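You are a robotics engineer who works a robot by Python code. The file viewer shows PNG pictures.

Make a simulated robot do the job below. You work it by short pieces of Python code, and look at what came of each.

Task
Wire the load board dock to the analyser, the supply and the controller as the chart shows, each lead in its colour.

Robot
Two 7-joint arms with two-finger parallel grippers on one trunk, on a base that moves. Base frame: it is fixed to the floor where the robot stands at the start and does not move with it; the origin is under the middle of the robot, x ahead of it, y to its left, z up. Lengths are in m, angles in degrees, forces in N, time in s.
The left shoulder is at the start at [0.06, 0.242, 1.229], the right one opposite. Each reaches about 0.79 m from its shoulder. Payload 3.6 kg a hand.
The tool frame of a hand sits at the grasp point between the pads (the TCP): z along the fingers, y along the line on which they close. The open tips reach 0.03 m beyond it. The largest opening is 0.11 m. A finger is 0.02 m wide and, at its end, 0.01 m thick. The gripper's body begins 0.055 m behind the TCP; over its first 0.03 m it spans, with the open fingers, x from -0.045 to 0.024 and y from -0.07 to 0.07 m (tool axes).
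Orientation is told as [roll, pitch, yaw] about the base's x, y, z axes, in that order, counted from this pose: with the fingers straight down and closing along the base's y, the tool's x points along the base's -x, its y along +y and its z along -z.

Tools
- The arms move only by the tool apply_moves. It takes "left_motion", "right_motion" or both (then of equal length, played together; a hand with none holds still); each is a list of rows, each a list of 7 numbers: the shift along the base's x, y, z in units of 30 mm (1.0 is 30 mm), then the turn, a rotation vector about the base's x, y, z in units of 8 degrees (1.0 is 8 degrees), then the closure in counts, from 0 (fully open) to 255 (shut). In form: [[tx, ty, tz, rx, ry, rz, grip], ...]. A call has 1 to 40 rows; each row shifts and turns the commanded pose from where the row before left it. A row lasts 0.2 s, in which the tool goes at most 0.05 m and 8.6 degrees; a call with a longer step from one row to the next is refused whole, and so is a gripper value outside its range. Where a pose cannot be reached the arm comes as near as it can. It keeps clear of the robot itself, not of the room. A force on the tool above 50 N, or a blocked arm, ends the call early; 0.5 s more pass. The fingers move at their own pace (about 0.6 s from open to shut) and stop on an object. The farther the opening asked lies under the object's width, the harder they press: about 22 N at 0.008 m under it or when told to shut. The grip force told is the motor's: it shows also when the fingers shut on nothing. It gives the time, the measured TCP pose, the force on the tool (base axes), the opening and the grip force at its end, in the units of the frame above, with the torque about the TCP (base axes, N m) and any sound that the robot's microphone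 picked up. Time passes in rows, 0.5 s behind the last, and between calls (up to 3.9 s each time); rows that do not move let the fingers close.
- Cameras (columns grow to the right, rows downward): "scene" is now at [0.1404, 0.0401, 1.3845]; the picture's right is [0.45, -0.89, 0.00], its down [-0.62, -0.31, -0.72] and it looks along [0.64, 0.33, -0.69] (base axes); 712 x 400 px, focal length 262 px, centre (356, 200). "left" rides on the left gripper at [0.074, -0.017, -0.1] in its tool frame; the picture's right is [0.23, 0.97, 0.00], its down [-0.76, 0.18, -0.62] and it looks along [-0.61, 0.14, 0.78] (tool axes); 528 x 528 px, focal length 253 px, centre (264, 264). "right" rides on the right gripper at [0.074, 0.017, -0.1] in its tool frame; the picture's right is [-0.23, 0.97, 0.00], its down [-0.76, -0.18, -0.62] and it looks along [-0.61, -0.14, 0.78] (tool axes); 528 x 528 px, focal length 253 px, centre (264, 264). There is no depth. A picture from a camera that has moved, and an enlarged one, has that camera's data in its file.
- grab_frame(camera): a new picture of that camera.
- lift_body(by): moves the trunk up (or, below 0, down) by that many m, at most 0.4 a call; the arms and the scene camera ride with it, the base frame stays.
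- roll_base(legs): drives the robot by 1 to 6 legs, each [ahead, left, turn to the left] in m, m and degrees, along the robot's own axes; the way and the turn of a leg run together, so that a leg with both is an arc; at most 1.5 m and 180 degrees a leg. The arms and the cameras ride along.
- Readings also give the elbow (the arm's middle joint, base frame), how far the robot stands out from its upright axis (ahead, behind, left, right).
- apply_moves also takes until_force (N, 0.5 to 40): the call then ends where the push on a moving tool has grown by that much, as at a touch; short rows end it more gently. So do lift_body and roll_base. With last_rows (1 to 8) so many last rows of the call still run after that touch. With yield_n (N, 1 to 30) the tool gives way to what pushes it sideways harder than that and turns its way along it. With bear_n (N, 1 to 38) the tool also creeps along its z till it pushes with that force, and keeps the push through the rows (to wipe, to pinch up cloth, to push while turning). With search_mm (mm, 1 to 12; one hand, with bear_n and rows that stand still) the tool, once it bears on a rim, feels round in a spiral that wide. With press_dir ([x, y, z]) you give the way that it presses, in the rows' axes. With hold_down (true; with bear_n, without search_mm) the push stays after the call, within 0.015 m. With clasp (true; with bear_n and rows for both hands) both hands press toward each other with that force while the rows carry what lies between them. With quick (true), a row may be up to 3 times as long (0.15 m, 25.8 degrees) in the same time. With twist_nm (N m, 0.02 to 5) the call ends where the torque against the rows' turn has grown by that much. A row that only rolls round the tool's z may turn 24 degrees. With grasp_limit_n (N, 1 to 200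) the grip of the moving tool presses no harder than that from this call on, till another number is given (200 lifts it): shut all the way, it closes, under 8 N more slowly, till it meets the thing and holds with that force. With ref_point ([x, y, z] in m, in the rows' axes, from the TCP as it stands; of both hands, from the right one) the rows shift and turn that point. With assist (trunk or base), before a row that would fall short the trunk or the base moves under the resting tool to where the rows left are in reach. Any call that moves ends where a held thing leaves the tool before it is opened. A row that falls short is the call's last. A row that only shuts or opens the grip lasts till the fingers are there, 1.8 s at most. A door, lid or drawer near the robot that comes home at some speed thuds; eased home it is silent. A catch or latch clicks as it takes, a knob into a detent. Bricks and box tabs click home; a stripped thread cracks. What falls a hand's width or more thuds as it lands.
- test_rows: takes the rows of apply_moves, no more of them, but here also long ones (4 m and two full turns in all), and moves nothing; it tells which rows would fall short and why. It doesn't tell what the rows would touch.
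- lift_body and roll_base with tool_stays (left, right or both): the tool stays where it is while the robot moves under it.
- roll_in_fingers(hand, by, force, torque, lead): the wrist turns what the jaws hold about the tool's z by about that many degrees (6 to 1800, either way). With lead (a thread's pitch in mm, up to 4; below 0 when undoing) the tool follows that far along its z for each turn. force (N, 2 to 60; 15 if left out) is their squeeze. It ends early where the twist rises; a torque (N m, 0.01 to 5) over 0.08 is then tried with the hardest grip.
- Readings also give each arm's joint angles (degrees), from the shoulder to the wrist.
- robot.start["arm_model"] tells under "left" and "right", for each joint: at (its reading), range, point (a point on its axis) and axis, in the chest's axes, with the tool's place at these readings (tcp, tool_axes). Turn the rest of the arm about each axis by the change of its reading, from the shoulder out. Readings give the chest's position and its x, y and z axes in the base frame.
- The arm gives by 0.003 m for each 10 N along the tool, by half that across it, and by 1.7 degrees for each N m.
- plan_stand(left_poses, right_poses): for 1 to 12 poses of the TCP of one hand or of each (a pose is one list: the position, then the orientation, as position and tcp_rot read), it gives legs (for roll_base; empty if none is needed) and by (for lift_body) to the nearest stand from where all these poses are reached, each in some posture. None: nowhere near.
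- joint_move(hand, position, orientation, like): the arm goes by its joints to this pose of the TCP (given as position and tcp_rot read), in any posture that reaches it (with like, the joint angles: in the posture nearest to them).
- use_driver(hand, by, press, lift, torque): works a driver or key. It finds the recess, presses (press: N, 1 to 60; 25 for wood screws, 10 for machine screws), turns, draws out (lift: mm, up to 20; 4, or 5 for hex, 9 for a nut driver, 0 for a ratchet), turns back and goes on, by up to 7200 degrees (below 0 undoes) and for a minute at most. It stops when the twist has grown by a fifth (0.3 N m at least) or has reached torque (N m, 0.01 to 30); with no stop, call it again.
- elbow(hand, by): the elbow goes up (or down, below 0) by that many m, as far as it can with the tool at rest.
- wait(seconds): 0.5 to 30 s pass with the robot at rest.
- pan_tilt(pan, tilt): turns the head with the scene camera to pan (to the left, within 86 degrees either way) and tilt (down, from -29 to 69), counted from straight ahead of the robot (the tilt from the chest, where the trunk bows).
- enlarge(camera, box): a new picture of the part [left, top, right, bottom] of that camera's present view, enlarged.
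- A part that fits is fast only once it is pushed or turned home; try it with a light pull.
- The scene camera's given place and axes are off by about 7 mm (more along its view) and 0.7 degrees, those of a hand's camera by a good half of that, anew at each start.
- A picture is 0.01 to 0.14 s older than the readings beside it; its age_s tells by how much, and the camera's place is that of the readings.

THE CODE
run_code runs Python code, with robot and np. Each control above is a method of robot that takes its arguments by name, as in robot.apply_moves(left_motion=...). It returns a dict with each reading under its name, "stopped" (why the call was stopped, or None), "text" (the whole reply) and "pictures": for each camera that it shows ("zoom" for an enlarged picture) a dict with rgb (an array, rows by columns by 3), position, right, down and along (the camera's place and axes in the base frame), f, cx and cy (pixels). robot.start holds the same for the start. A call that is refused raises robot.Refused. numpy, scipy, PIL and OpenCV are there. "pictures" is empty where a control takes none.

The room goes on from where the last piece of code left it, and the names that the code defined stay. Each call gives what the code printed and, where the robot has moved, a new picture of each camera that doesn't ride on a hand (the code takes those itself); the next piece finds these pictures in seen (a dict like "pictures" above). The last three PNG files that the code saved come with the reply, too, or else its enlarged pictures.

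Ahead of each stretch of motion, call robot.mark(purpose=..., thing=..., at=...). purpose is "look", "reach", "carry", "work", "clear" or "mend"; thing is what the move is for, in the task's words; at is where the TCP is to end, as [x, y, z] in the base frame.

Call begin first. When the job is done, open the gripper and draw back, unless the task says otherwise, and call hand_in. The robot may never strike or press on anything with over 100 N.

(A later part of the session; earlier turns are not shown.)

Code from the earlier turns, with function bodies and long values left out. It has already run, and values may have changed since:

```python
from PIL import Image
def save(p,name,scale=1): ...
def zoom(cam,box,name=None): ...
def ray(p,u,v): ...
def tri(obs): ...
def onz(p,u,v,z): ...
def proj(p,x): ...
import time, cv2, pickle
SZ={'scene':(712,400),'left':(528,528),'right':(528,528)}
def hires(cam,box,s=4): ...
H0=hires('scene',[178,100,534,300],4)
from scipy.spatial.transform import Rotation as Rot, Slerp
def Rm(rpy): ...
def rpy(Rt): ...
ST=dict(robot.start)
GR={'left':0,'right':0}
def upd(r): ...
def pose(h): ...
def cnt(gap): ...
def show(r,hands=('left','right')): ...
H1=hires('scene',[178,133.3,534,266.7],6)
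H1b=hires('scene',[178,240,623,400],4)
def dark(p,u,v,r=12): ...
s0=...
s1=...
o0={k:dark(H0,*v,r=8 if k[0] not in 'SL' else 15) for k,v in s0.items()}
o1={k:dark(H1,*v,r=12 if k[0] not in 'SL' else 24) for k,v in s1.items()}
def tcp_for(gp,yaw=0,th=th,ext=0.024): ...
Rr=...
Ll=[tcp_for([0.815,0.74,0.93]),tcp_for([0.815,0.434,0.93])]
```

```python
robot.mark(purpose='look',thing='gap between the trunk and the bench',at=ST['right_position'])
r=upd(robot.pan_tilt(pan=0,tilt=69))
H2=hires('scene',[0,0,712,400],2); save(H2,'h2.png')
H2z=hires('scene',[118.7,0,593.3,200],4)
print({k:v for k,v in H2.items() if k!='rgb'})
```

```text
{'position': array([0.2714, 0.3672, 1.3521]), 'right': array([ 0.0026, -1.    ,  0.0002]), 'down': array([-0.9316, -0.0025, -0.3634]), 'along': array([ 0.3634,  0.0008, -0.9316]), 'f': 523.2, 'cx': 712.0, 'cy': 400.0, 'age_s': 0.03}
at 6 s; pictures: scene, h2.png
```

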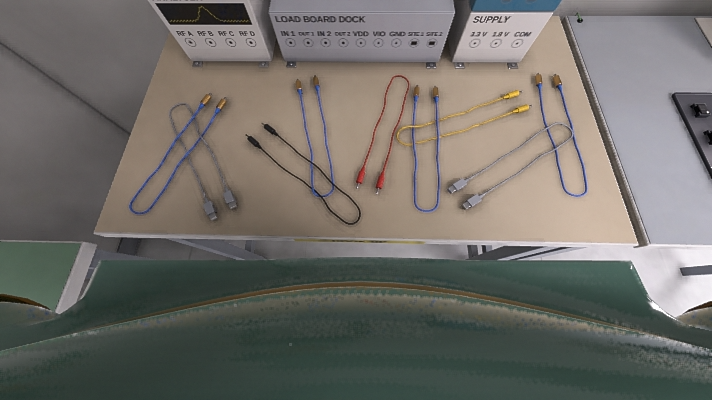

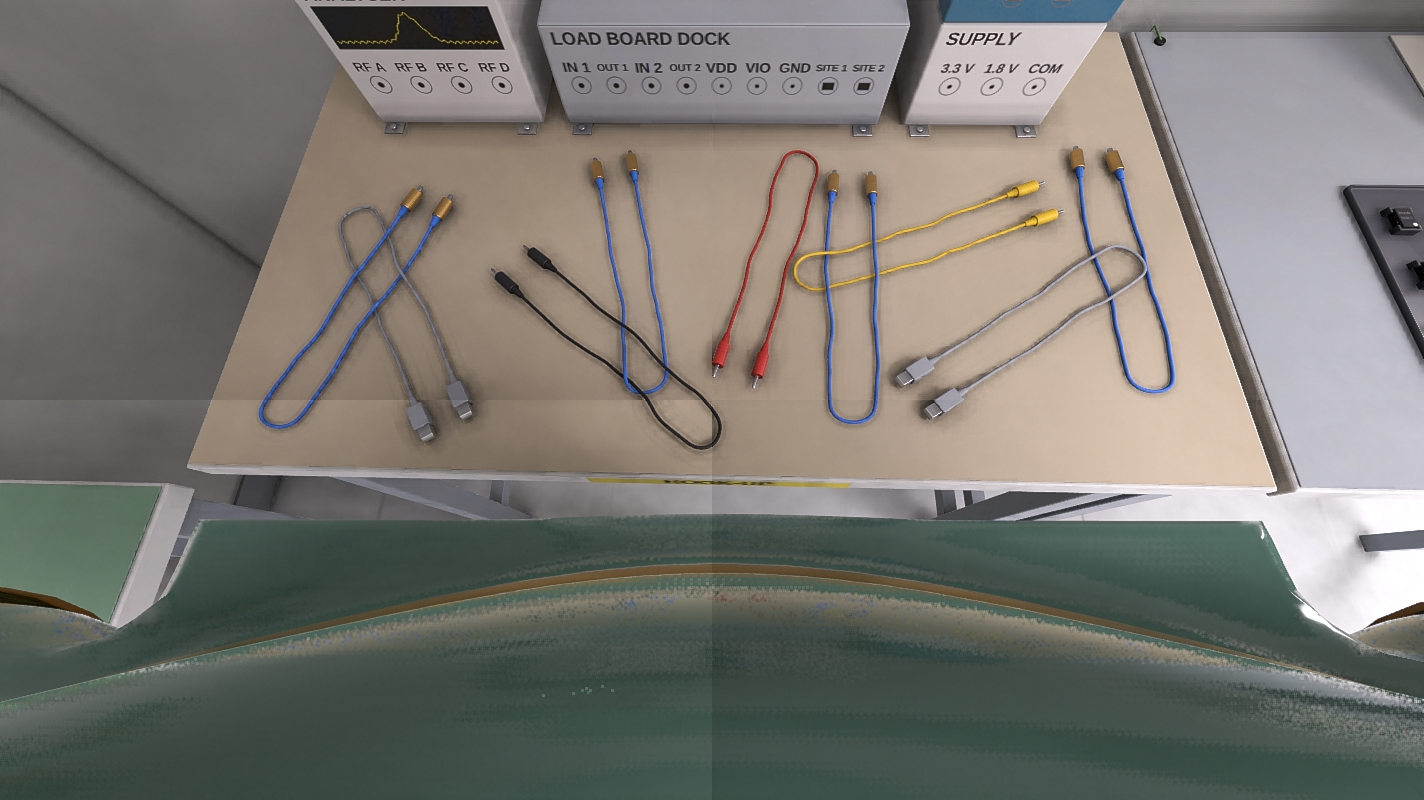

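```python
robot.mark(purpose='reach',thing='the leads on the bench',at=[0.575,0.55,1.257])
t0=ST['clock']
r=upd(robot.roll_base(legs=[[0.08,0.12,0]])); show(r); print(r['robot x, y, heading'],r['chest position'],r['stands out'])
r=upd(robot.pan_tilt(pan=0,tilt=48))
# arm model
AM=robot.start['arm_model']
def fk_chest(h,q):
    m=AM[h]; R=np.eye(3); t=np.zeros(3); pts=[]
    for i in range(7):
        a=np.array(m['axis'][i]); a=a/np.linalg.norm(a); p=np.array(m['point'][i])
        pts.append(R@p+t)
        Ri=Rot.from_rotvec(a*np.radians(q[i]-m['at'][i])).as_matrix()
        t=R@(p-Ri@p)+t; R=R@Ri
    return R@np.array(m['tcp'])+t, R@np.array(m['tool_axes']).T, pts
def fk(h,q):
    C=np.array(ST['chest axes']).T; c=np.array(ST['chest position'])
    p,R,pts=fk_chest(h,q); return c+C@p, C@R,[c+C@x for x in pts]
for h in ('left','right'):
    p,R,pts=fk(h,ST[h+'_joint angles']); print(p,rpy(R),pts[3],ST[h+'_position'],ST[h+'_elbow'])
```

```text
stopped: None clock 7.8
left [0.5131, 0.868, 1.2163] [0.1, -0.1, 0.2] F [-1.0, -0.3, -0.2] T [0.0, 0.04, 0.04] gap 0.1098 gf 0.0 q [26.8, 136.2, -8.3, 127.7, 162.6, -92.7, 48.0] elb [0.2389, 0.9473, 1.4466]
right [0.5727, 0.5514, 1.2577] [0.0, 0.1, 0.2] F [-1.0, -0.4, -0.7] T [0.01, 0.04, 0.01] gap 0.1097 gf 0.1 q [132.9, 1.7, -88.6, 88.6, -90.9, 113.7, -129.1] elb [0.5423, 0.2629, 1.4155]
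[0.2313, 0.4891, 0.3] [0.2691, 0.4861, 1.2299] [0.402, 0.304, 0.536, 0.299]
[0.512  0.8671 1.2148] [-0.0606 -0.0342  0.1037] [0.2366 0.9468 1.4462] [0.5133, 0.8684, 1.2161] [0.2389, 0.9473, 1.4466]
[0.571  0.5514 1.257 ] [0.0344 0.0206 0.1778] [0.5402 0.2652 1.4148] [0.5729, 0.5517, 1.2576] [0.5423, 0.2629, 1.4155]
at 9 s; pictures: scene
```

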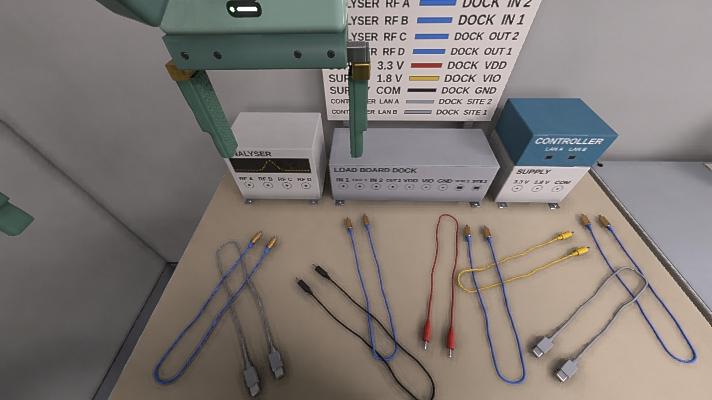

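```python
a=zoom('scene',[320,0,545,126],'z1.png')
H3=hires('scene',[237,133.3,593,266.7],6); save(H3,'h3.png')
print(H3['rgb'].shape)
```

```text
(1200, 2136, 3)
at 9 s; pictures: z1.png
```

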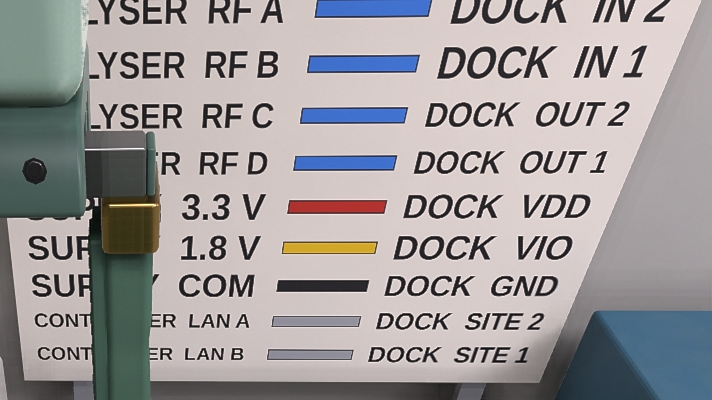

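View /workdir/runs/start0/h3.png

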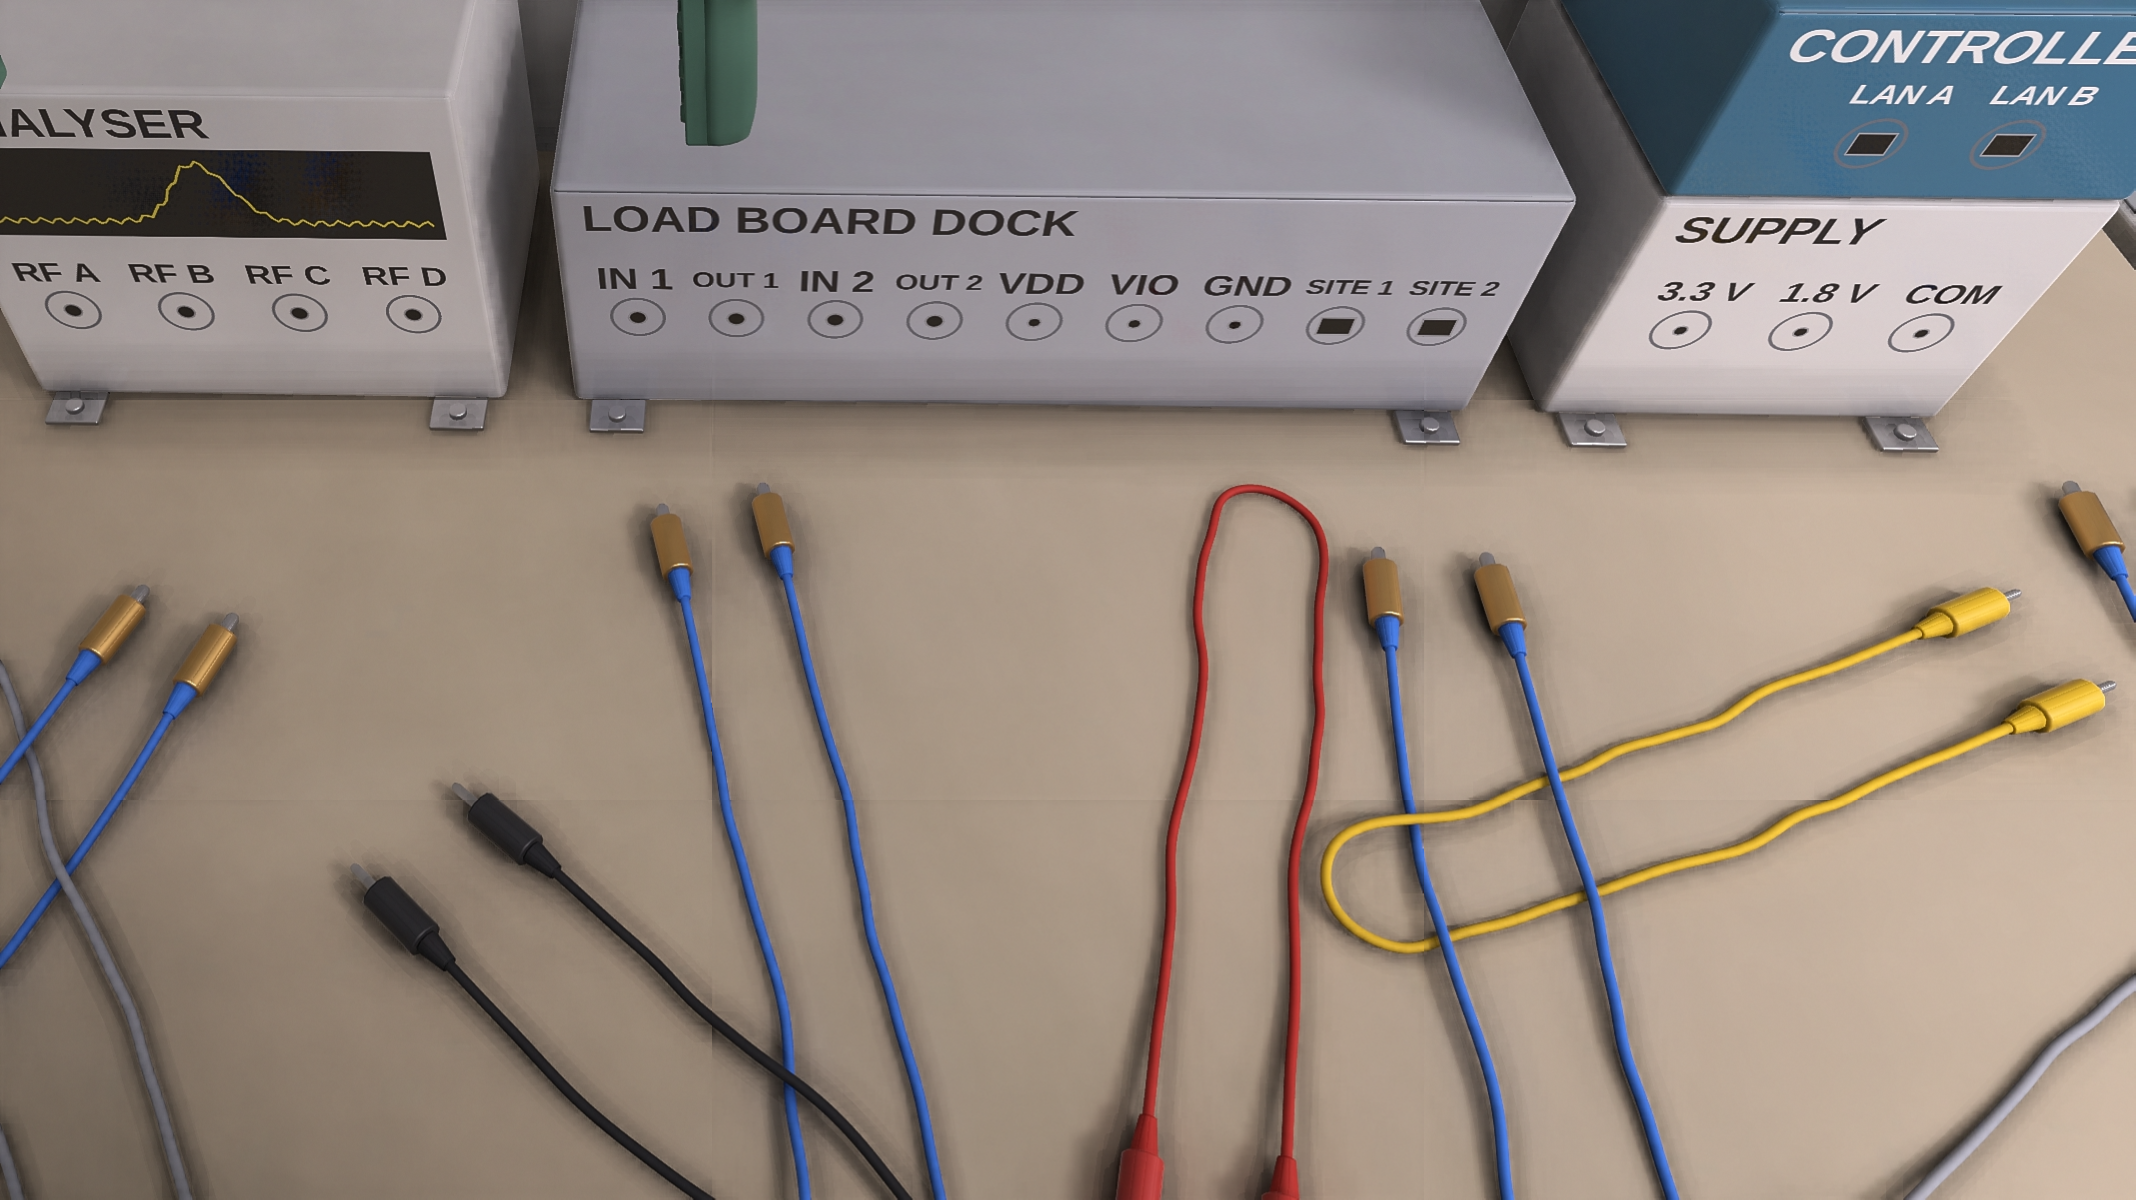

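```python
HR1=hires('right',[0,176,528,352],3); save(HR1,'hr1.png')
HL1=hires('left',[0,176,352,352],3); save(HL1,'hl1.png')
print({k:v for k,v in HR1.items() if k!='rgb'})
```

```text
{'position': array([0.4982, 0.5698, 1.3569]), 'right': array([0.2249, 0.9744, 0.0003]), 'down': array([ 0.7641, -0.1766,  0.6204]), 'along': array([ 0.6046, -0.1392, -0.7843]), 'f': 757.7, 'cx': 792.0, 'cy': 264.0, 'age_s': 0.041}
at 9 s; pictures: hr1.png, hl1.png
```

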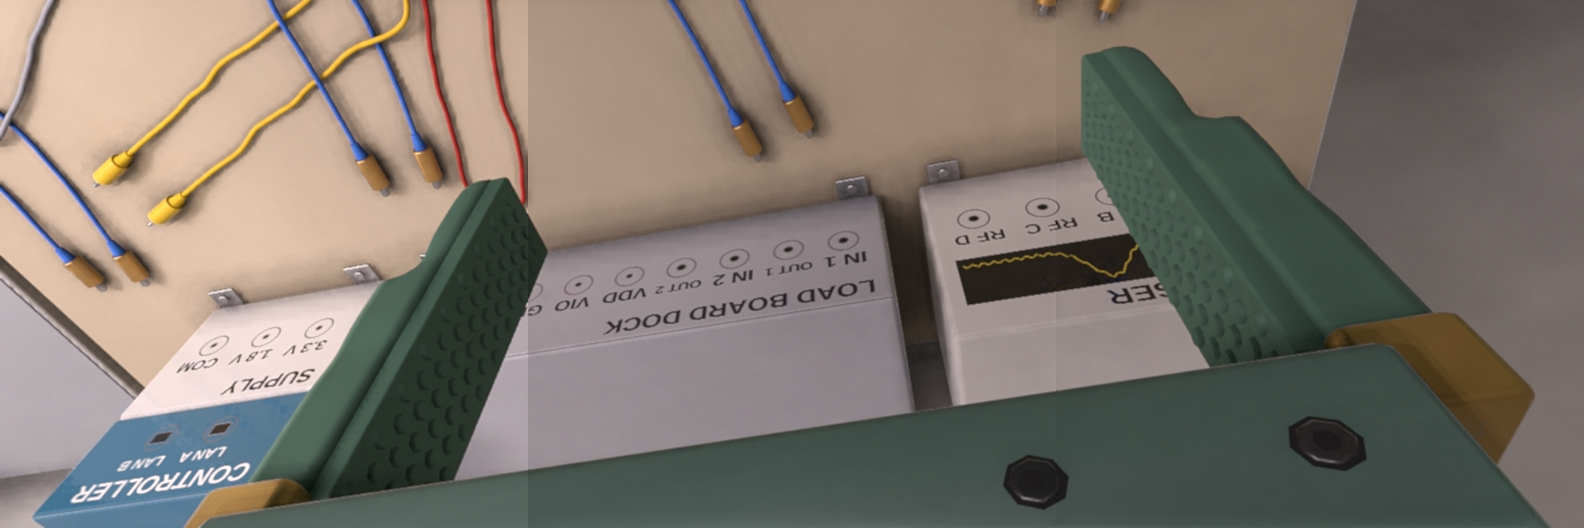

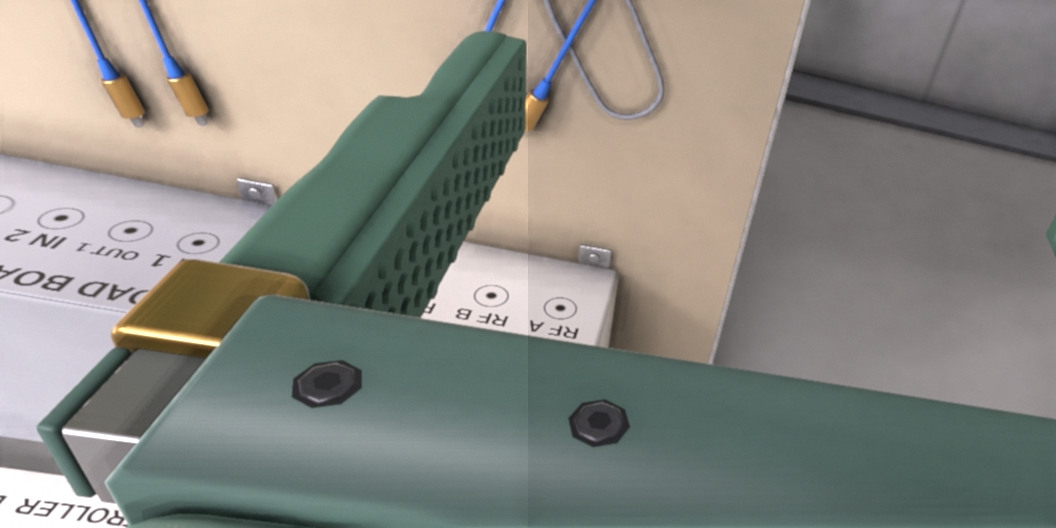

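```python
from scipy.optimize import least_squares
SOCK=['A','B','C','D','IN1','OUT1','IN2','OUT2','VDD','VIO','GND','S1','S2','V33','V18','COM','LA','LB']
SK={k:np.array(v) for k,v in dict(A=(.829,.7397,.932),B=(.829,.6946,.932),C=(.829,.6495,.932),D=(.829,.604,.932),IN1=(.829,.5137,.93),OUT1=(.829,.474,.93),IN2=(.829,.434,.93),OUT2=(.828,.394,.93),VDD=(.827,.354,.93),VIO=(.826,.314,.93),GND=(.826,.2736,.93),S1=(.825,.2334,.93),S2=(.824,.193,.93),V33=(.821,.0966,.93),V18=(.82,.0494,.93),COM=(.818,.002,.93),LA=(.82,.0733,1.025),LB=(.818,.026,1.025)).items()}
CAL={c:np.zeros(6) for c in SZ}
def meta(p): return {k:(np.array(v,float) if k in('position','right','down','along') else v) for k,v in p.items() if k!='rgb'}
def corr(p,cam,d=None,extra=None):
    d=CAL[cam] if d is None else d
    if extra is not None: d=d+extra
    M=np.array([p['right'],p['down'],p['along']],float).T
    U,_,Vt=np.linalg.svd(M); M=U@Vt
    q=dict(p); q['position']=np.array(p['position'])+M@d[:3]
    M2=M@Rot.from_rotvec(d[3:]).as_matrix()
    q['right'],q['down'],q['along']=M2[:,0],M2[:,1],M2[:,2]; q['cam']=cam
    return q
VIEWS=[]  # dict(cam,p,obs,stand)
def addview(cam,p,obs,stand=2,name=''):
    VIEWS.append(dict(cam=cam,p=meta(p),obs=obs,stand=stand,name=name))
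def rad(p,k):
    d=np.linalg.norm(SK[k]-np.array(p['position'])); return int(max(5,p['f']/d*(0.011 if k[0] in 'SL' else 0.006)))
def seeds(p,s): return {k:dark(p,*v,r=rad(p,k)) for k,v in s.items()}
addview('scene',H0,o0,0,'H0'); addview('scene',H1,o1,1,'H1')
s3=dict(A=(73,310),B=(186,311),C=(299,313),D=(413,314),IN1=(638,317),OUT1=(736,318),IN2=(835,320),OUT2=(934,321),VDD=(1034,322),VIO=(1134,323),GND=(1235,325),S1=(1336,326),S2=(1437,327),V33=(1680,330),V18=(1800,332),COM=(1921,333),LA=(1871,144),LB=(2008,145))
addview('scene',H3,seeds(H3,s3),2,'H3')
s2=dict(A=(381,84),B=(421,85),C=(461,85),D=(502,85),IN1=(581,85),OUT1=(616,85),IN2=(651,85),OUT2=(686,86),VDD=(721,86),VIO=(757,86),GND=(792,86),S1=(828,86),S2=(864,86),V33=(949,87),V18=(991,87),COM=(1034,87))
s2={k:((u-H2['cx'])*H2z['f']/H2['f']+H2z['cx'],(v-H2['cy'])*H2z['f']/H2['f']+H2z['cy']) for k,(u,v) in s2.items()}
addview('scene',H2z,seeds(H2z,s2),1,'H2')
addview('right',HR1,seeds(HR1,dict(C=(1042,207),D=(973,218),IN1=(843,240),OUT1=(788,249),IN2=(734,258),OUT2=(681,267),VDD=(629,276),VIO=(578,284),V33=(318,328),V18=(265,336),COM=(213,345),LA=(219,428),LB=(160,438))),2,'HR1')
addview('left',HL1,seeds(HL1,dict(A=(560,308),B=(491,295),IN1=(198,242),OUT1=(130,230),IN2=(61,217))),2,'HL1')
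CUR=2
def BA(verbose=True):
    global CAL,SK,PANEL
    cams=list(SZ); nv=len(VIEWS); stands=sorted({v['stand'] for v in VIEWS}-{CUR})
    def unpack(x):
        cal={c:x[6*i:6*i+6] for i,c in enumerate(cams)}; o=18
        pan=x[o:o+4]; o+=4   # x at y=.37, slope, z low, z LAN
        sk={k:x[o+3*i:o+3*i+3] for i,k in enumerate(SOCK)}; o+=3*len(SOCK)
        st={s:x[o+3*i:o+3*i+3] for i,s in enumerate(stands)}; o+=3*len(stands)
        return cal,pan,sk,st,x[o:].reshape(nv,6)
    def res(x,rep=False):
        cal,pan,sk,st,ve=unpack(x); r=[]
        for c in cams:
            s=(0.005,0.010) if c=='scene' else (0.003,0.006)
            r+=list(cal[c][:3]/s[0])+list(cal[c][3:]/s[1])
        for k in SOCK:
            r+=[(sk[k][0]-pan[0]-pan[1]*(sk[k][1]-0.37))/0.0002,(sk[k][2]-(pan[3] if k[0]=='L' else pan[2]))/0.0001]
        for grp in (SOCK[:4],SOCK[4:13],SOCK[13:16]):
            ys=np.array([sk[k][1] for k in grp]); r+=list(np.diff(ys,2)/0.00005)
        for s in stands: r+=list(st[s]/np.array([0.002,0.002,0.003]))
        for v,e in zip(VIEWS,ve):
            r+=list(e[:3]/0.0004)+list(e[3:]/0.001)
            q=corr(v['p'],v['cam'],cal[v['cam']],e); rr=[]
            for k,uv in v['obs'].items():
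                X=sk[k].copy()
                if v['stand']!=CUR:
                    a=st[v['stand']]; c0=np.array([0.15,0.37,0]); X=Rot.from_rotvec([0,0,a[2]]).apply(X-c0)+c0+np.array([a[0],a[1],0])
                dist=np.linalg.norm(X-q['position'])
                sig=np.hypot(0.5,0.00008*q['f']/dist)
                d=(proj(q,X)-np.array(uv)); rr+=list(d/sig)
            r+=rr
            if rep: print(v['name'],v['cam'],'rms/sig %.2f'%np.sqrt(np.mean(np.square(rr))),'e',(e[:3]*1000).round(2),np.degrees(e[3:]).round(2))
        return np.array(r)
    x0=np.concatenate([CAL[c] for c in cams]+[[0.827,0,0.93,1.025]]+[SK[k] for k in SOCK]+[np.zeros(3*len(stands)),np.zeros(6*nv)])
    s=least_squares(res,x0,x_scale=1e-3,loss='soft_l1',f_scale=2.0)
    cal,pan,sk,st,ve=unpack(s.x); CAL={c:cal[c].copy() for c in cams}; SK={k:sk[k].copy() for k in SOCK}; PANEL=pan.copy()
    if verbose:
        res(s.x,True); cov=np.linalg.pinv(s.jac.T@s.jac); sd=np.sqrt(np.diag(cov))
        for i,c in enumerate(cams): print(c,(CAL[c][:3]*1000).round(1),np.degrees(CAL[c][3:]).round(2),'sd',(sd[6*i:6*i+3]*1000).round(1))
        print('panel',pan,'sd',sd[18:22],'stands',st)
        print({k:round(SK[k][1],4) for k in SOCK},'sd y',sd[22+3*6+1])
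BA()
```

```text
H0 scene rms/sig 0.04 e [ 0.    0.01 -0.  ] [-0.01  0.   -0.  ]
H1 scene rms/sig 0.08 e [ 0.    0.03 -0.05] [-0.01 -0.01  0.  ]
H3 scene rms/sig 0.08 e [-0.01 -0.01 -0.01] [ 0. -0. -0.]
H2 scene rms/sig 0.05 e [-0.   -0.04  0.03] [0.01 0.   0.  ]
HR1 right rms/sig 0.11 e [ 0.01 -0.01  0.01] [-0. -0. -0.]
HL1 left rms/sig 0.08 e [-0.02  0.01 -0.01] [-0. -0.  0.]
scene [-1.  -2.7 -4.9] [-1.07 -0.97  0.11] sd [2.3 1.  1.5]
left [-0.9  0.6 -0.4] [-0.1  -0.11  0.13] sd [2.3 2.4 2.2]
right [ 0.7 -0.6  0.4] [-0.13 -0.12 -0.09] sd [2.1 1.9 1.6]
panel [0.8249 0.0181 0.9133 1.0113] sd [0.0023 0.0026 0.0027 0.0023] stands {0: array([ 0.0002,  0.0002, -0.0001]), 1: array([-0.    , -0.    , -0.0001])}
{'A': np.float64(0.7697), 'B': np.float64(0.7218), 'C': np.float64(0.6738), 'D': np.float64(0.6258), 'IN1': np.float64(0.5318), 'OUT1': np.float64(0.4909), 'IN2': np.float64(0.4499), 'OUT2': np.float64(0.4089), 'VDD': np.float64(0.3679), 'VIO': np.float64(0.3269), 'GND': np.float64(0.2859), 'S1': np.float64(0.2449), 'S2': np.float64(0.204), 'V33': np.float64(0.106), 'V18': np.float64(0.058), 'COM': np.float64(0.01), 'LA': np.float64(0.082), 'LB': np.float64(0.034)} sd y 0.002074950774507469
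at 9 s; pictures: none, as the robot has not moved
```

```python
def path(p0,R0,wps,g0,vmax=0.04,wmax=7.5,acc=0.012,blend=0.03,vend=None):
    """wps: list of (p,R,grip). Returns list of poses sampled per row with eased speed, rounded corners."""
    P=[np.array(p0,float)]+[np.array(w[0],float) for w in wps]; Rs=Rot.from_matrix([R0]+[w[1] for w in wps]); G=[g0]+[w[2] for w in wps]
    seg=[max(np.linalg.norm(P[i+1]-P[i]),np.degrees((Rs[i+1]*Rs[i].inv()).magnitude())*vmax/wmax,1e-5) for i in range(len(wps))]
    S=np.concatenate([[0],np.cumsum(seg)]); Ltot=S[-1]
    ds=min(0.0005,Ltot/50); ss=np.linspace(0,Ltot,int(Ltot/ds)+1); ds=ss[1]
    PP=np.stack([np.interp(ss,S,[p[k] for p in P]) for k in range(3)],1)
    Q=PP.copy()
    for i in range(1,len(P)-1):
        b=min(blend,seg[i-1]*0.5,seg[i]*0.5)
        m=(ss>S[i]-b)&(ss<S[i]+b); t=((ss[m]-S[i]+b)/(2*b))[:,None]
        a=P[i]+(P[i-1]-P[i])*b/seg[i-1]; c=P[i]+(P[i+1]-P[i])*b/seg[i]
        Q[m]=(1-t)**2*a+2*t*(1-t)*P[i]+t**2*c
    v=np.minimum(vmax,np.minimum(np.sqrt(2*acc*(ss+ds/2)),np.sqrt(2*(vend or acc)*(Ltot-ss+ds/2))))
    T=np.concatenate([[0],np.cumsum(ds*2/(v[1:]+v[:-1]))]); n=max(1,int(np.ceil(T[-1])))
    sr=np.interp(np.linspace(0,T[-1],n+1)[1:],T,ss); sl=Slerp(S,Rs)
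    return [(np.array([np.interp(s,ss,Q[:,k]) for k in range(3)]),sl(min(s,S[-1])).as_matrix(),float(np.interp(s,S,G))) for s in sr]
def torows(p0,R0,ps):
    rows=[];p,R=p0,R0
    for q,Q,g in ps:
        rv=np.degrees(Rot.from_matrix(Q@R.T).as_rotvec())
        rows.append([*map(float,(q-p)/0.03),*map(float,rv/8),float(np.clip(round(g),0,255))]); p,R=q,Q
    return rows
def mkrows(h,wps,**kw):
    p0,R0=pose(h); return torows(p0,R0,path(p0,R0,wps,GR[h],**kw))
def pad(rows,n): return rows+[[0,0,0,0,0,0,rows[-1][6]]]*(n-len(rows))
def play(left=None,right=None,test=False,**kw):
    n=max(len(left or []),len(right or [])); a={}
    if left: a['left_motion']=pad(left,n)
    if right: a['right_motion']=pad(right,n)
    if test:
        r=robot.test_rows(**a); print(n,'rows:',r['text']); return r
    r=upd(robot.apply_moves(**a,**kw))
    if left: GR['left']=left[-1][6]
    if right: GR['right']=right[-1][6]
    show(r,[h for h,m in(('left',left),('right',right)) if m]); return r
c0,c1,c3,c2=[corr(p,'scene') for p in(H0,H1,H3,H2z)]; cR=corr(HR1,'right')
for nm,a,b,c in [('bolt1',(378,106),(229,645),(75,405)),('bolt3',(578,167),(729,654),(617,413)),('bolt6',(1196,354),(1919,675),(1906,431)),('yel tip',(1181,426),(2011,822),(2021,593)),('yel tip2',(1190,473),(2094,907),(2115,685)),('b2l boot',(547,231),(761,822),(684,598)),('b2r boot',(595,237),(859,801),(786,575))]:
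    print(nm,*tri([(c0,*a),(c1,*b),(c3,*c)]))
def crop(p,X,half,size=500):
    u,v=proj(p,X); r=half*p['f']/((np.array(X)-p['position'])@p['along']); k=size/(2*r)
    M=np.array([[k,0,-k*(u-r)+0.5*k-0.5],[0,k,-k*(v-r)+0.5*k-0.5]]); q=dict(p)
    q['rgb']=cv2.warpAffine(np.asarray(p['rgb']),M,(size,size),flags=cv2.INTER_CUBIC); q['f']=p['f']*k; q['cx']=(p['cx']-(u-r))*k; q['cy']=(p['cy']-(v-r))*k
    return q
def ortho(p,c,ax,ay,hw,hh,res=0.0001):
    xs=np.arange(-hw,hw,res)+res/2; ys=np.arange(-hh,hh,res)+res/2
    X=np.array(c)[None,None]+xs[None,:,None]*np.array(ax)+ys[:,None,None]*np.array(ay)-p['position']
    z=X@p['along']; u=p['cx']+p['f']*(X@p['right'])/z-0.5; v=p['cy']+p['f']*(X@p['down'])/z-0.5
    return cv2.remap(np.asarray(p['rgb']),u.astype(np.float32),v.astype(np.float32),cv2.INTER_CUBIC)
print(onz(c3,670,540,0.866),onz(c3,773,519,0.866))
```

```text
bolt1 [0.8232 0.7827 0.8633] [0.0005500443696378277, 0.0003985305847251592, 0.0003607742350990259]
bolt3 [0.8201 0.5432 0.8618] [0.00034957520208091594, 0.00028974793967425635, 0.00039511200624145574]
bolt6 [ 0.8083 -0.0066  0.8637] [0.000381965838875136, 0.00040602979129338186, 2.4404148788238473e-05]
yel tip [ 0.7248 -0.0097  0.8656] [0.00010488079947241623, 0.00013271392914503664, 0.00016386239660525552]
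yel tip2 [ 0.6838 -0.0228  0.8656] [0.00018243958706303778, 0.0003289999242129945, 0.00015919582326061378]
b2l boot [0.7222 0.5112 0.8633] [4.950275070595136e-05, 0.00013504261598894555, 0.00013938416307603533]
b2r boot [0.7343 0.4709 0.8622] [0.00025898988024024164, 0.00036613512915450406, 0.0003125813941168518]
[0.7484 0.5176 0.866 ] [0.759  0.4757 0.866 ]
at 9 s; pictures: none, as the robot has not moved
```

```python
def look(cam,X,half=0.03,s=6,ref=None):
    """corrected enlarged picture centred on world point X"""
    ref=ref or corr(robot.grab_frame(camera=cam)['pictures'][cam],cam)
    u,v=proj(ref,X); W,H=SZ[cam]
    r=half*ref['f']/((np.array(X)-ref['position'])@ref['along']); k=min(s,H/(2*r))
    w,h=W/k,H/k; x0=float(np.clip(u-w/2,0,W-w)); y0=float(np.clip(v-h/2,0,H-h))
    raw=robot.enlarge(camera=cam,box=[x0,y0,x0+w,y0+h])['pictures']['zoom']
    q=corr(raw,cam); q['raw']=meta(raw); return q
def gridim(im,res,step=0.005,lab=''):
    im=im.copy(); h,w=im.shape[:2]; ov=im.copy()
    for k in range(-20,21):
        x=int(round(w/2+k*step/res-0.5)); y=int(round(h/2+k*step/res-0.5))
        c=(255,0,255) if k==0 else (0,0,0)
        cv2.line(ov,(x,0),(x,h),c,1); cv2.line(ov,(0,y),(w,y),c,1)
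    im=cv2.addWeighted(im,0.7,ov,0.3,0); cv2.putText(im,lab,(3,14),0,0.5,(255,255,255),1); return im
def tile(ims,cols,name):
    h=max(i.shape[0] for i in ims); w=max(i.shape[1] for i in ims); rows=(len(ims)+cols-1)//cols
    o=np.zeros((rows*h,cols*w,3),np.uint8)
    for n,i in enumerate(ims): o[n//cols*h:n//cols*h+i.shape[0],n%cols*w:n%cols*w+i.shape[1]]=i
    Image.fromarray(o).save(name)
def uv(yaw): a=np.radians(yaw); return np.array([np.cos(a),np.sin(a),0]),np.array([np.sin(a),-np.cos(a),0])
S3=corr(robot.grab_frame(camera='scene')['pictures']['scene'],'scene')
ims=[]
for nm,px,z,yaw in [('b2l',(348.5,223),0.8645,13),('red',(427.5,334),0.8655,170),('grey1',(543,346),0.865,143),('yel',(564,235),0.8655,-68)]:
    X=onz(S3,*px,z); p=look('scene',X,ref=S3); print(nm,X)
    ims.append(gridim(ortho(p,X,*uv(yaw),0.04,0.017),0.0001,lab=nm))
    ims.append(gridim(ortho(c0,X,*uv(yaw),0.04,0.017),0.0001,lab=nm+' H0'))
tile(ims,2,'o.png')
```

```text
b2l [0.7505 0.5182 0.8645]
red [0.5033 0.3675 0.8655]
grey1 [0.4859 0.1688 0.865 ]
yel [0.7168 0.0172 0.8655]
at 9 s; pictures: o.png
```

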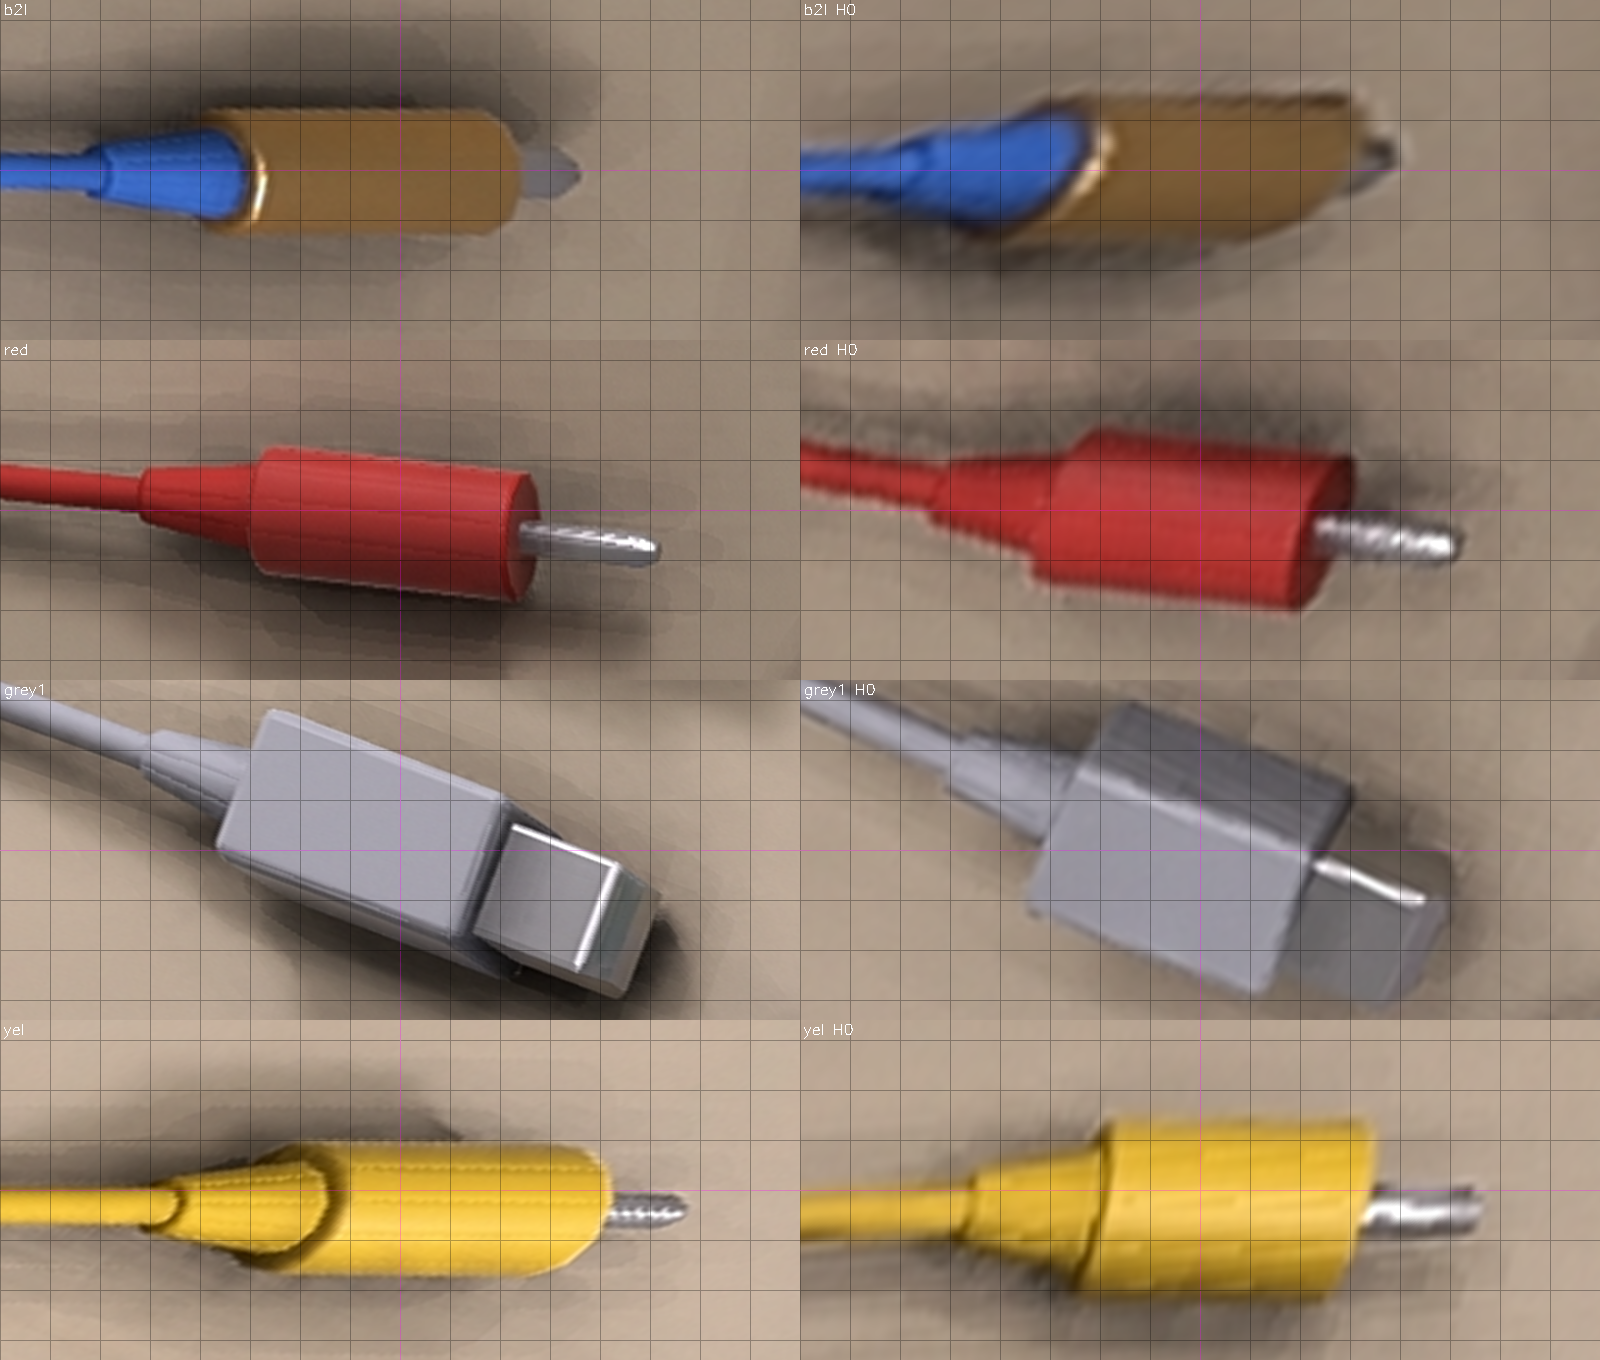

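```python
from scipy.spatial import ConvexHull
from scipy.ndimage import map_coordinates, gaussian_filter
DIM={'rf':dict(r=0.00625,L=0.026,pr=0.00275,pl=0.010),'ban':dict(r=0.0065,L=0.026,pr=0.002,pl=0.015),'lan':dict(w=0.0075,h=0.0065,L=0.026,nw=0.006,nh=0.004,pl=0.012)}
ang=np.linspace(0,2*np.pi,32,endpoint=False)
def circ(x,r): return np.stack([np.full(32,x),r*np.cos(ang),r*np.sin(ang)],1)
def rect(x,w,h): return np.array([[x,w,h],[x,-w,h],[x,-w,-h],[x,w,-h]])
def parts(kind,D=None):
    D=D or DIM[kind]; a=D['L']/2; t=a+D['pl']
    boot=np.vstack([circ(-a,0.0046),circ(-a-0.012,0.0026)])
    if kind=='lan': return [np.vstack([rect(-a,D['w'],D['h']),rect(a,D['w'],D['h'])]),np.vstack([rect(a,D['nw'],D['nh']),rect(t-0.0015,D['nw'],D['nh']),rect(t,D['nw']-0.001,D['nh']-0.001)]),boot]
    return [np.vstack([circ(-a,D['r']),circ(a,D['r'])]),np.vstack([circ(a,D['pr']),circ(t-0.0015,D['pr']),circ(t,D['pr']*0.5)]),boot]
def projn(p,X):
    d=X-p['position']; z=d@p['along']; return np.stack([p['cx']+p['f']*(d@p['right'])/z,p['cy']+p['f']*(d@p['down'])/z],1)
def Rp(yaw,pitch=0,roll=0): return Rot.from_euler('xyz',[roll,-pitch,yaw],degrees=True).as_matrix()   # pitch>0: tip up
def contour(p,kind,C,R,D=None,step=0.0007,inner=False):
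    ps=parts(kind,D); U=[projn(p,C+x@R.T) for x in ps]; Hs=[ConvexHull(u) for u in U]
    pxm=p['f']/((C-p['position'])@p['along']); out=[]
    dep=[np.linalg.norm(C+R@x.mean(0)-p['position']) for x in ps]
    for i,(u,h) in enumerate(zip(U,Hs)):
        vs=h.vertices; carry=0
        for a,b in zip(vs,np.roll(vs,-1)):
            e=u[b]-u[a]; l=np.linalg.norm(e)
            if l<1e-6: continue
            n=np.array([e[1],-e[0]])/l; s=carry
            while s<l:
                q=u[a]+e*s/l; ok=True
                for j,hj in enumerate(Hs):
                    if j!=i and (hj.equations[:,:2]@q+hj.equations[:,2]).max()<0.0003*pxm and not(inner and dep[i]<dep[j] and i==0): ok=False
                if i==2 and ps[2][a,0]<-0.02 and ps[2][b,0]<-0.02: ok=False
                if ok: out.append((i,a,b,s/l,n[0],n[1]))
                s+=step*pxm
            carry=s-l
    return np.array(out),pxm
def cpts(c,ps):
    off=np.cumsum([0]+[len(x) for x in ps]); A=np.vstack(ps); i=c[:,0].astype(int)
    return A[off[i]+c[:,1].astype(int)]*(1-c[:,3:4])+A[off[i]+c[:,2].astype(int)]*c[:,3:4]
def feat(p):
    if 'lab' not in p:
        l=cv2.cvtColor(np.asarray(p['rgb']).astype(np.uint8),cv2.COLOR_RGB2LAB).astype(np.float32); l[...,1:]*=2.0
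        p['lab']=cv2.GaussianBlur(l,(0,0),0.8)
    return p['lab']
def fitplug(views,kind,x0,free,prior=None,ranges=(0.003,0.002,0.0012,0.0008,0.0006),build=None,mask=None):
    """x: C(3), yaw,pitch,roll (+ extra); free: indices"""
    x=np.array(x0,float); build=build or (lambda x:(x[:3],Rp(*x[3:6]),None)); free=list(free)
    sc=np.array([1e-3]*3+[2.]*3+[1e-3]*20)[:len(x)]
    for rg in ranges:
        C,R,D=build(x); data=[]
        for p in views:
            c,pxm=contour(p,kind,C,R,D); u=projn(p,C+cpts(c,parts(kind,D))@R.T); n=c[:,4:6]
            ts=np.arange(-rg*pxm-1,rg*pxm+1.01,0.25); Q=u[:,None]+ts[None,:,None]*n[:,None]-0.5; l=feat(p)
            pr=np.stack([map_coordinates(l[...,k],[Q[...,1],Q[...,0]],order=1,mode='nearest') for k in range(3)],-1)
            g=np.linalg.norm(pr[:,8:]-pr[:,:-8],axis=-1); tt=ts[4:-4]
            k=np.argmax(g*np.exp(-0.5*(tt/(rg*pxm))**2),1); gm=g[np.arange(len(g)),k]
            w=np.clip(gm/25,0,1)*((k>0)&(k<len(tt)-1))*(u[:,0]>2)*(u[:,1]>2)*(u[:,0]<l.shape[1]-2)*(u[:,1]<l.shape[0]-2)
            if 'occ' in p:
                ui=np.clip(u.astype(int),0,[l.shape[1]-1,l.shape[0]-1]); w=w*(~p['occ'][ui[:,1],ui[:,0]])
            data.append((p,c,u+n*tt[k][:,None],w,pxm))
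        def res(z):
            y=x.copy(); y[free]=z*sc[free]; C,R,D=build(y); ps=parts(kind,D); r=[]
            for p,c,t,w,pxm in data: r.append(w*((projn(p,C+cpts(c,ps)@R.T)-t)*c[:,4:6]).sum(1)/np.hypot(0.7,0.0001*pxm))
            if prior: r.append(np.array([(y[i]-m)/s for i,(m,s) in prior.items()])*3)
            return np.concatenate(r)
        s=least_squares(res,x[free]/sc[free],loss='cauchy',f_scale=max(1.0,rg*1000*1.2)); x[free]=s.x*sc[free]
    r=res(s.x); sd=np.sqrt(np.diag(np.linalg.pinv(s.jac.T@s.jac)))*sc[free]*2
    return x,dict(med=float(np.median(np.abs(r))),sd=sd)
def overlay(p,kind,C,R,D=None,half=0.032,size=400,ctr=None,marks=(),flip=None,lab=''):
    q=crop(p,C if ctr is None else ctr,half,size); im=q['rgb'].copy()
    c,_=contour(q,kind,C,R,D,step=0.0012); 
    for u in projn(q,C+cpts(c,parts(kind,D))@R.T): cv2.circle(im,(int((u[0]-.5)*16),int((u[1]-.5)*16)),14,(0,255,0),-1,cv2.LINE_AA,4)
    for X in marks:
        u=proj(q,X)-0.5; cv2.drawMarker(im,(int(round(u[0])),int(round(u[1]))),(255,0,255),cv2.MARKER_CROSS,9,1)
    if (p.get('cam') in('left','right')) if flip is None else flip: im=im[::-1,::-1].copy()
    cv2.putText(im,lab,(3,14),0,0.5,(255,255,255),1)
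    return im
ims=[]
for nm,kind,px,yaw,keys in [('b2l','rf',(348.5,223),13,['r','L','pr','pl']),('b1r','rf',(273.5,242),-17,['r','L','pr','pl']),('red','ban',(427.5,334),164,['r','L','pr','pl']),('grey1','lan',(543,346),123,['w','h','L','nw','nh','pl'])]:
    X=onz(S3,*px,0.8645); p=look('scene',X,ref=S3); vs=[p,c0,c2]
    x,i=fitplug(vs,kind,[*X,yaw,0,0],[0,1,3],ranges=(0.004,0.003,0.002))
    b=lambda x:(x[:3],Rp(*x[3:6]),dict(zip(keys,x[6:])))
    x,i=fitplug(vs,kind,[*x,*[DIM[kind][k] for k in keys]],[0,1,2,3,4]+list(range(6,6+len(keys))),build=b,ranges=(0.002,0.0015,0.001,0.0008))
    print(nm,x[:6],dict(zip(keys,(x[6:]*1000).round(2))),i['med'])
    ims+=[overlay(v,kind,*b(x),size=330) for v in vs[:2]]
tile(ims,4,'o.png')
```

```text
b2l [ 0.7457  0.517   0.8651 13.1207  0.2607  0.    ] {'r': np.float64(6.16), 'L': np.float64(24.1), 'pr': np.float64(2.62), 'pl': np.float64(9.24)} 0.1823467993200249
b1r [  0.6944   0.6934   0.8658 -19.2191   0.6435   0.    ] {'r': np.float64(6.01), 'L': np.float64(29.71), 'pr': np.float64(1.99), 'pl': np.float64(7.39)} 0.1386439869106252
red [  0.5039   0.3685   0.865  164.3773   0.5202   0.    ] {'r': np.float64(6.28), 'L': np.float64(25.31), 'pr': np.float64(0.7), 'pl': np.float64(13.24)} 0.24674572090352703
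grey1 [  0.4864   0.1677   0.8649 121.9986   0.3508   0.    ] {'w': np.float64(7.74), 'h': np.float64(5.95), 'L': np.float64(24.6), 'nw': np.float64(5.83), 'nh': np.float64(3.68), 'pl': np.float64(13.56)} 0.3100861912682983
at 9 s; pictures: o.png
```

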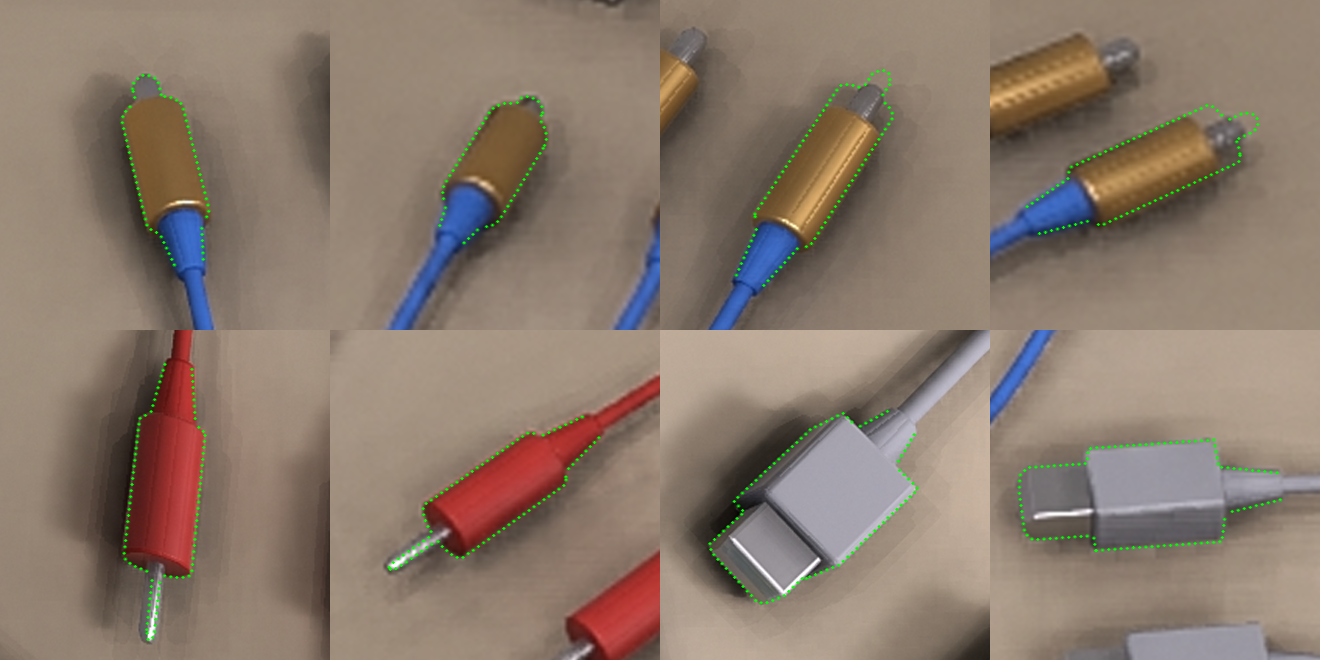

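```python
DIM={'rf':dict(r=0.00615,L=0.024,pr=0.0027,pl=0.0095),'ban':dict(r=0.0064,L=0.0256,pr=0.002,pl=0.014),'lan':dict(w=0.00775,h=0.006,L=0.025,nw=0.00585,nh=0.004,pl=0.0135)}
ZT=0.8588
def zax(kind): return ZT+DIM[kind].get('r',DIM[kind].get('h'))
def score(views,kind,C,R):
    s=[]
    for p in views:
        c,pxm=contour(p,kind,C,R); u=projn(p,C+cpts(c,parts(kind))@R.T)-0.5; n=c[:,4:6]; l=feat(p); d=max(1.2,0.0002*pxm)
        f=lambda Q:np.stack([map_coordinates(l[...,k],[Q[:,1],Q[:,0]],order=1,mode='nearest') for k in range(3)],-1)
        s.append(np.minimum(np.linalg.norm(f(u+n*d)-f(u-n*d),axis=1),45).mean())
    return float(np.mean(s))
def findplug(views,kind,X,yaw,free=(0,1,3),dys=(0,),das=(-0.005,0,0.005),z=None):
    best=None
    for dy in dys:
      for da in das:
        C=np.array(X,float)+uv(yaw)[0]*da; C[2]=z or zax(kind)
        x,i=fitplug(views,kind,[*C,yaw+dy,0,0],free)
        s=score(views,kind,x[:3],Rp(*x[3:6]))
        if best is None or s>best[0]: best=(s,x)
    return best[1],best[0]
def frompx(ref,kind,tip,tail):
    a=onz(ref,*tip,zax(kind)); b=onz(ref,*tail,zax(kind)); d=a-b; yaw=np.degrees(np.arctan2(d[1],d[0]))
    return (a+b)/2,yaw
init={'b1l':('rf',(419,187),(401,212)),'b1r':('rf',(451,195),(434,221)),'b2l':('rf',(595,157),(600,186)),'b2r':('rf',(631,150),(634,178)),'b3l':('rf',(835,170),(832,201)),'b3r':('rf',(871,171),(872,202)),'b4l':('rf',(1076,146),(1080,176)),'b4r':('rf',(1111,148),(1119,178)),
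 'kl':('ban',(492,269),(522,297)),'kr':('ban',(524,245),(553,271)),'rl':('ban',(714,376),(727,335)),'rr':('ban',(755,388),(767,346)),'y1':('ban',(1045,183),(1006,195)),'y2':('ban',(1064,211),(1025,224)),
 'g1a':('lan',(897,382),(938,359)),'g1b':('lan',(925,415),(966,390)),'g2l':('lan',(429,441),(412,398)),'g2r':('lan',(466,419),(450,377))}
cH2=corr(H2,'scene'); PL={}; ims=[]
for nm,(kind,a,b) in init.items():
    X,yaw=frompx(cH2,kind,a,b); p=look('scene',X,ref=S3)
    x,s=findplug([p],kind,X,yaw); PL[nm]=(kind,x); print(nm,x[:4],round(s,1)); ims.append(overlay(p,kind,x[:3],Rp(*x[3:6]),size=240,lab=nm))
tile(ims,6,'o.png')
```

```text
b1l [  0.7061   0.7342   0.8649 -21.7487] 26.0
b1r [  0.6923   0.6948   0.8649 -18.5409] 26.7
b2l [ 0.7458  0.517   0.8649 13.1791] 32.2
b2r [ 0.7567  0.4758  0.8649 11.6703] 32.2
b3l [ 0.7243  0.2368  0.8649 -8.9528] 34.5
b3r [ 0.7216  0.1922  0.8649 -1.8941] 34.1
b4l [ 0.7582 -0.0554  0.8649 -6.7565] 37.9
b4r [ 0.7549 -0.0983  0.8649  2.5406] 37.2
kl [ 0.5913  0.6045  0.8652 47.8272] 27.6
kr [ 0.623   0.5721  0.8652 50.4537] 29.4
rl [  0.5042   0.3687   0.8652 163.253 ] 34.6
rr [  0.4924   0.3284   0.8652 163.1888] 33.9
y1 [  0.7157   0.0151   0.8652 -68.6228] 40.3
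y2 [  0.675    0.0019   0.8652 -69.1416] 38.7
g1a [  0.4866   0.1674   0.8648 122.1146] 29.9
g1b [  0.4524   0.1433   0.8648 122.0546] 28.3
g2l [   0.4351    0.6697    0.8648 -148.3454] 36.9
g2r [   0.4587    0.6342    0.8648 -151.1489] 36.2
at 9 s; pictures: o.png
```

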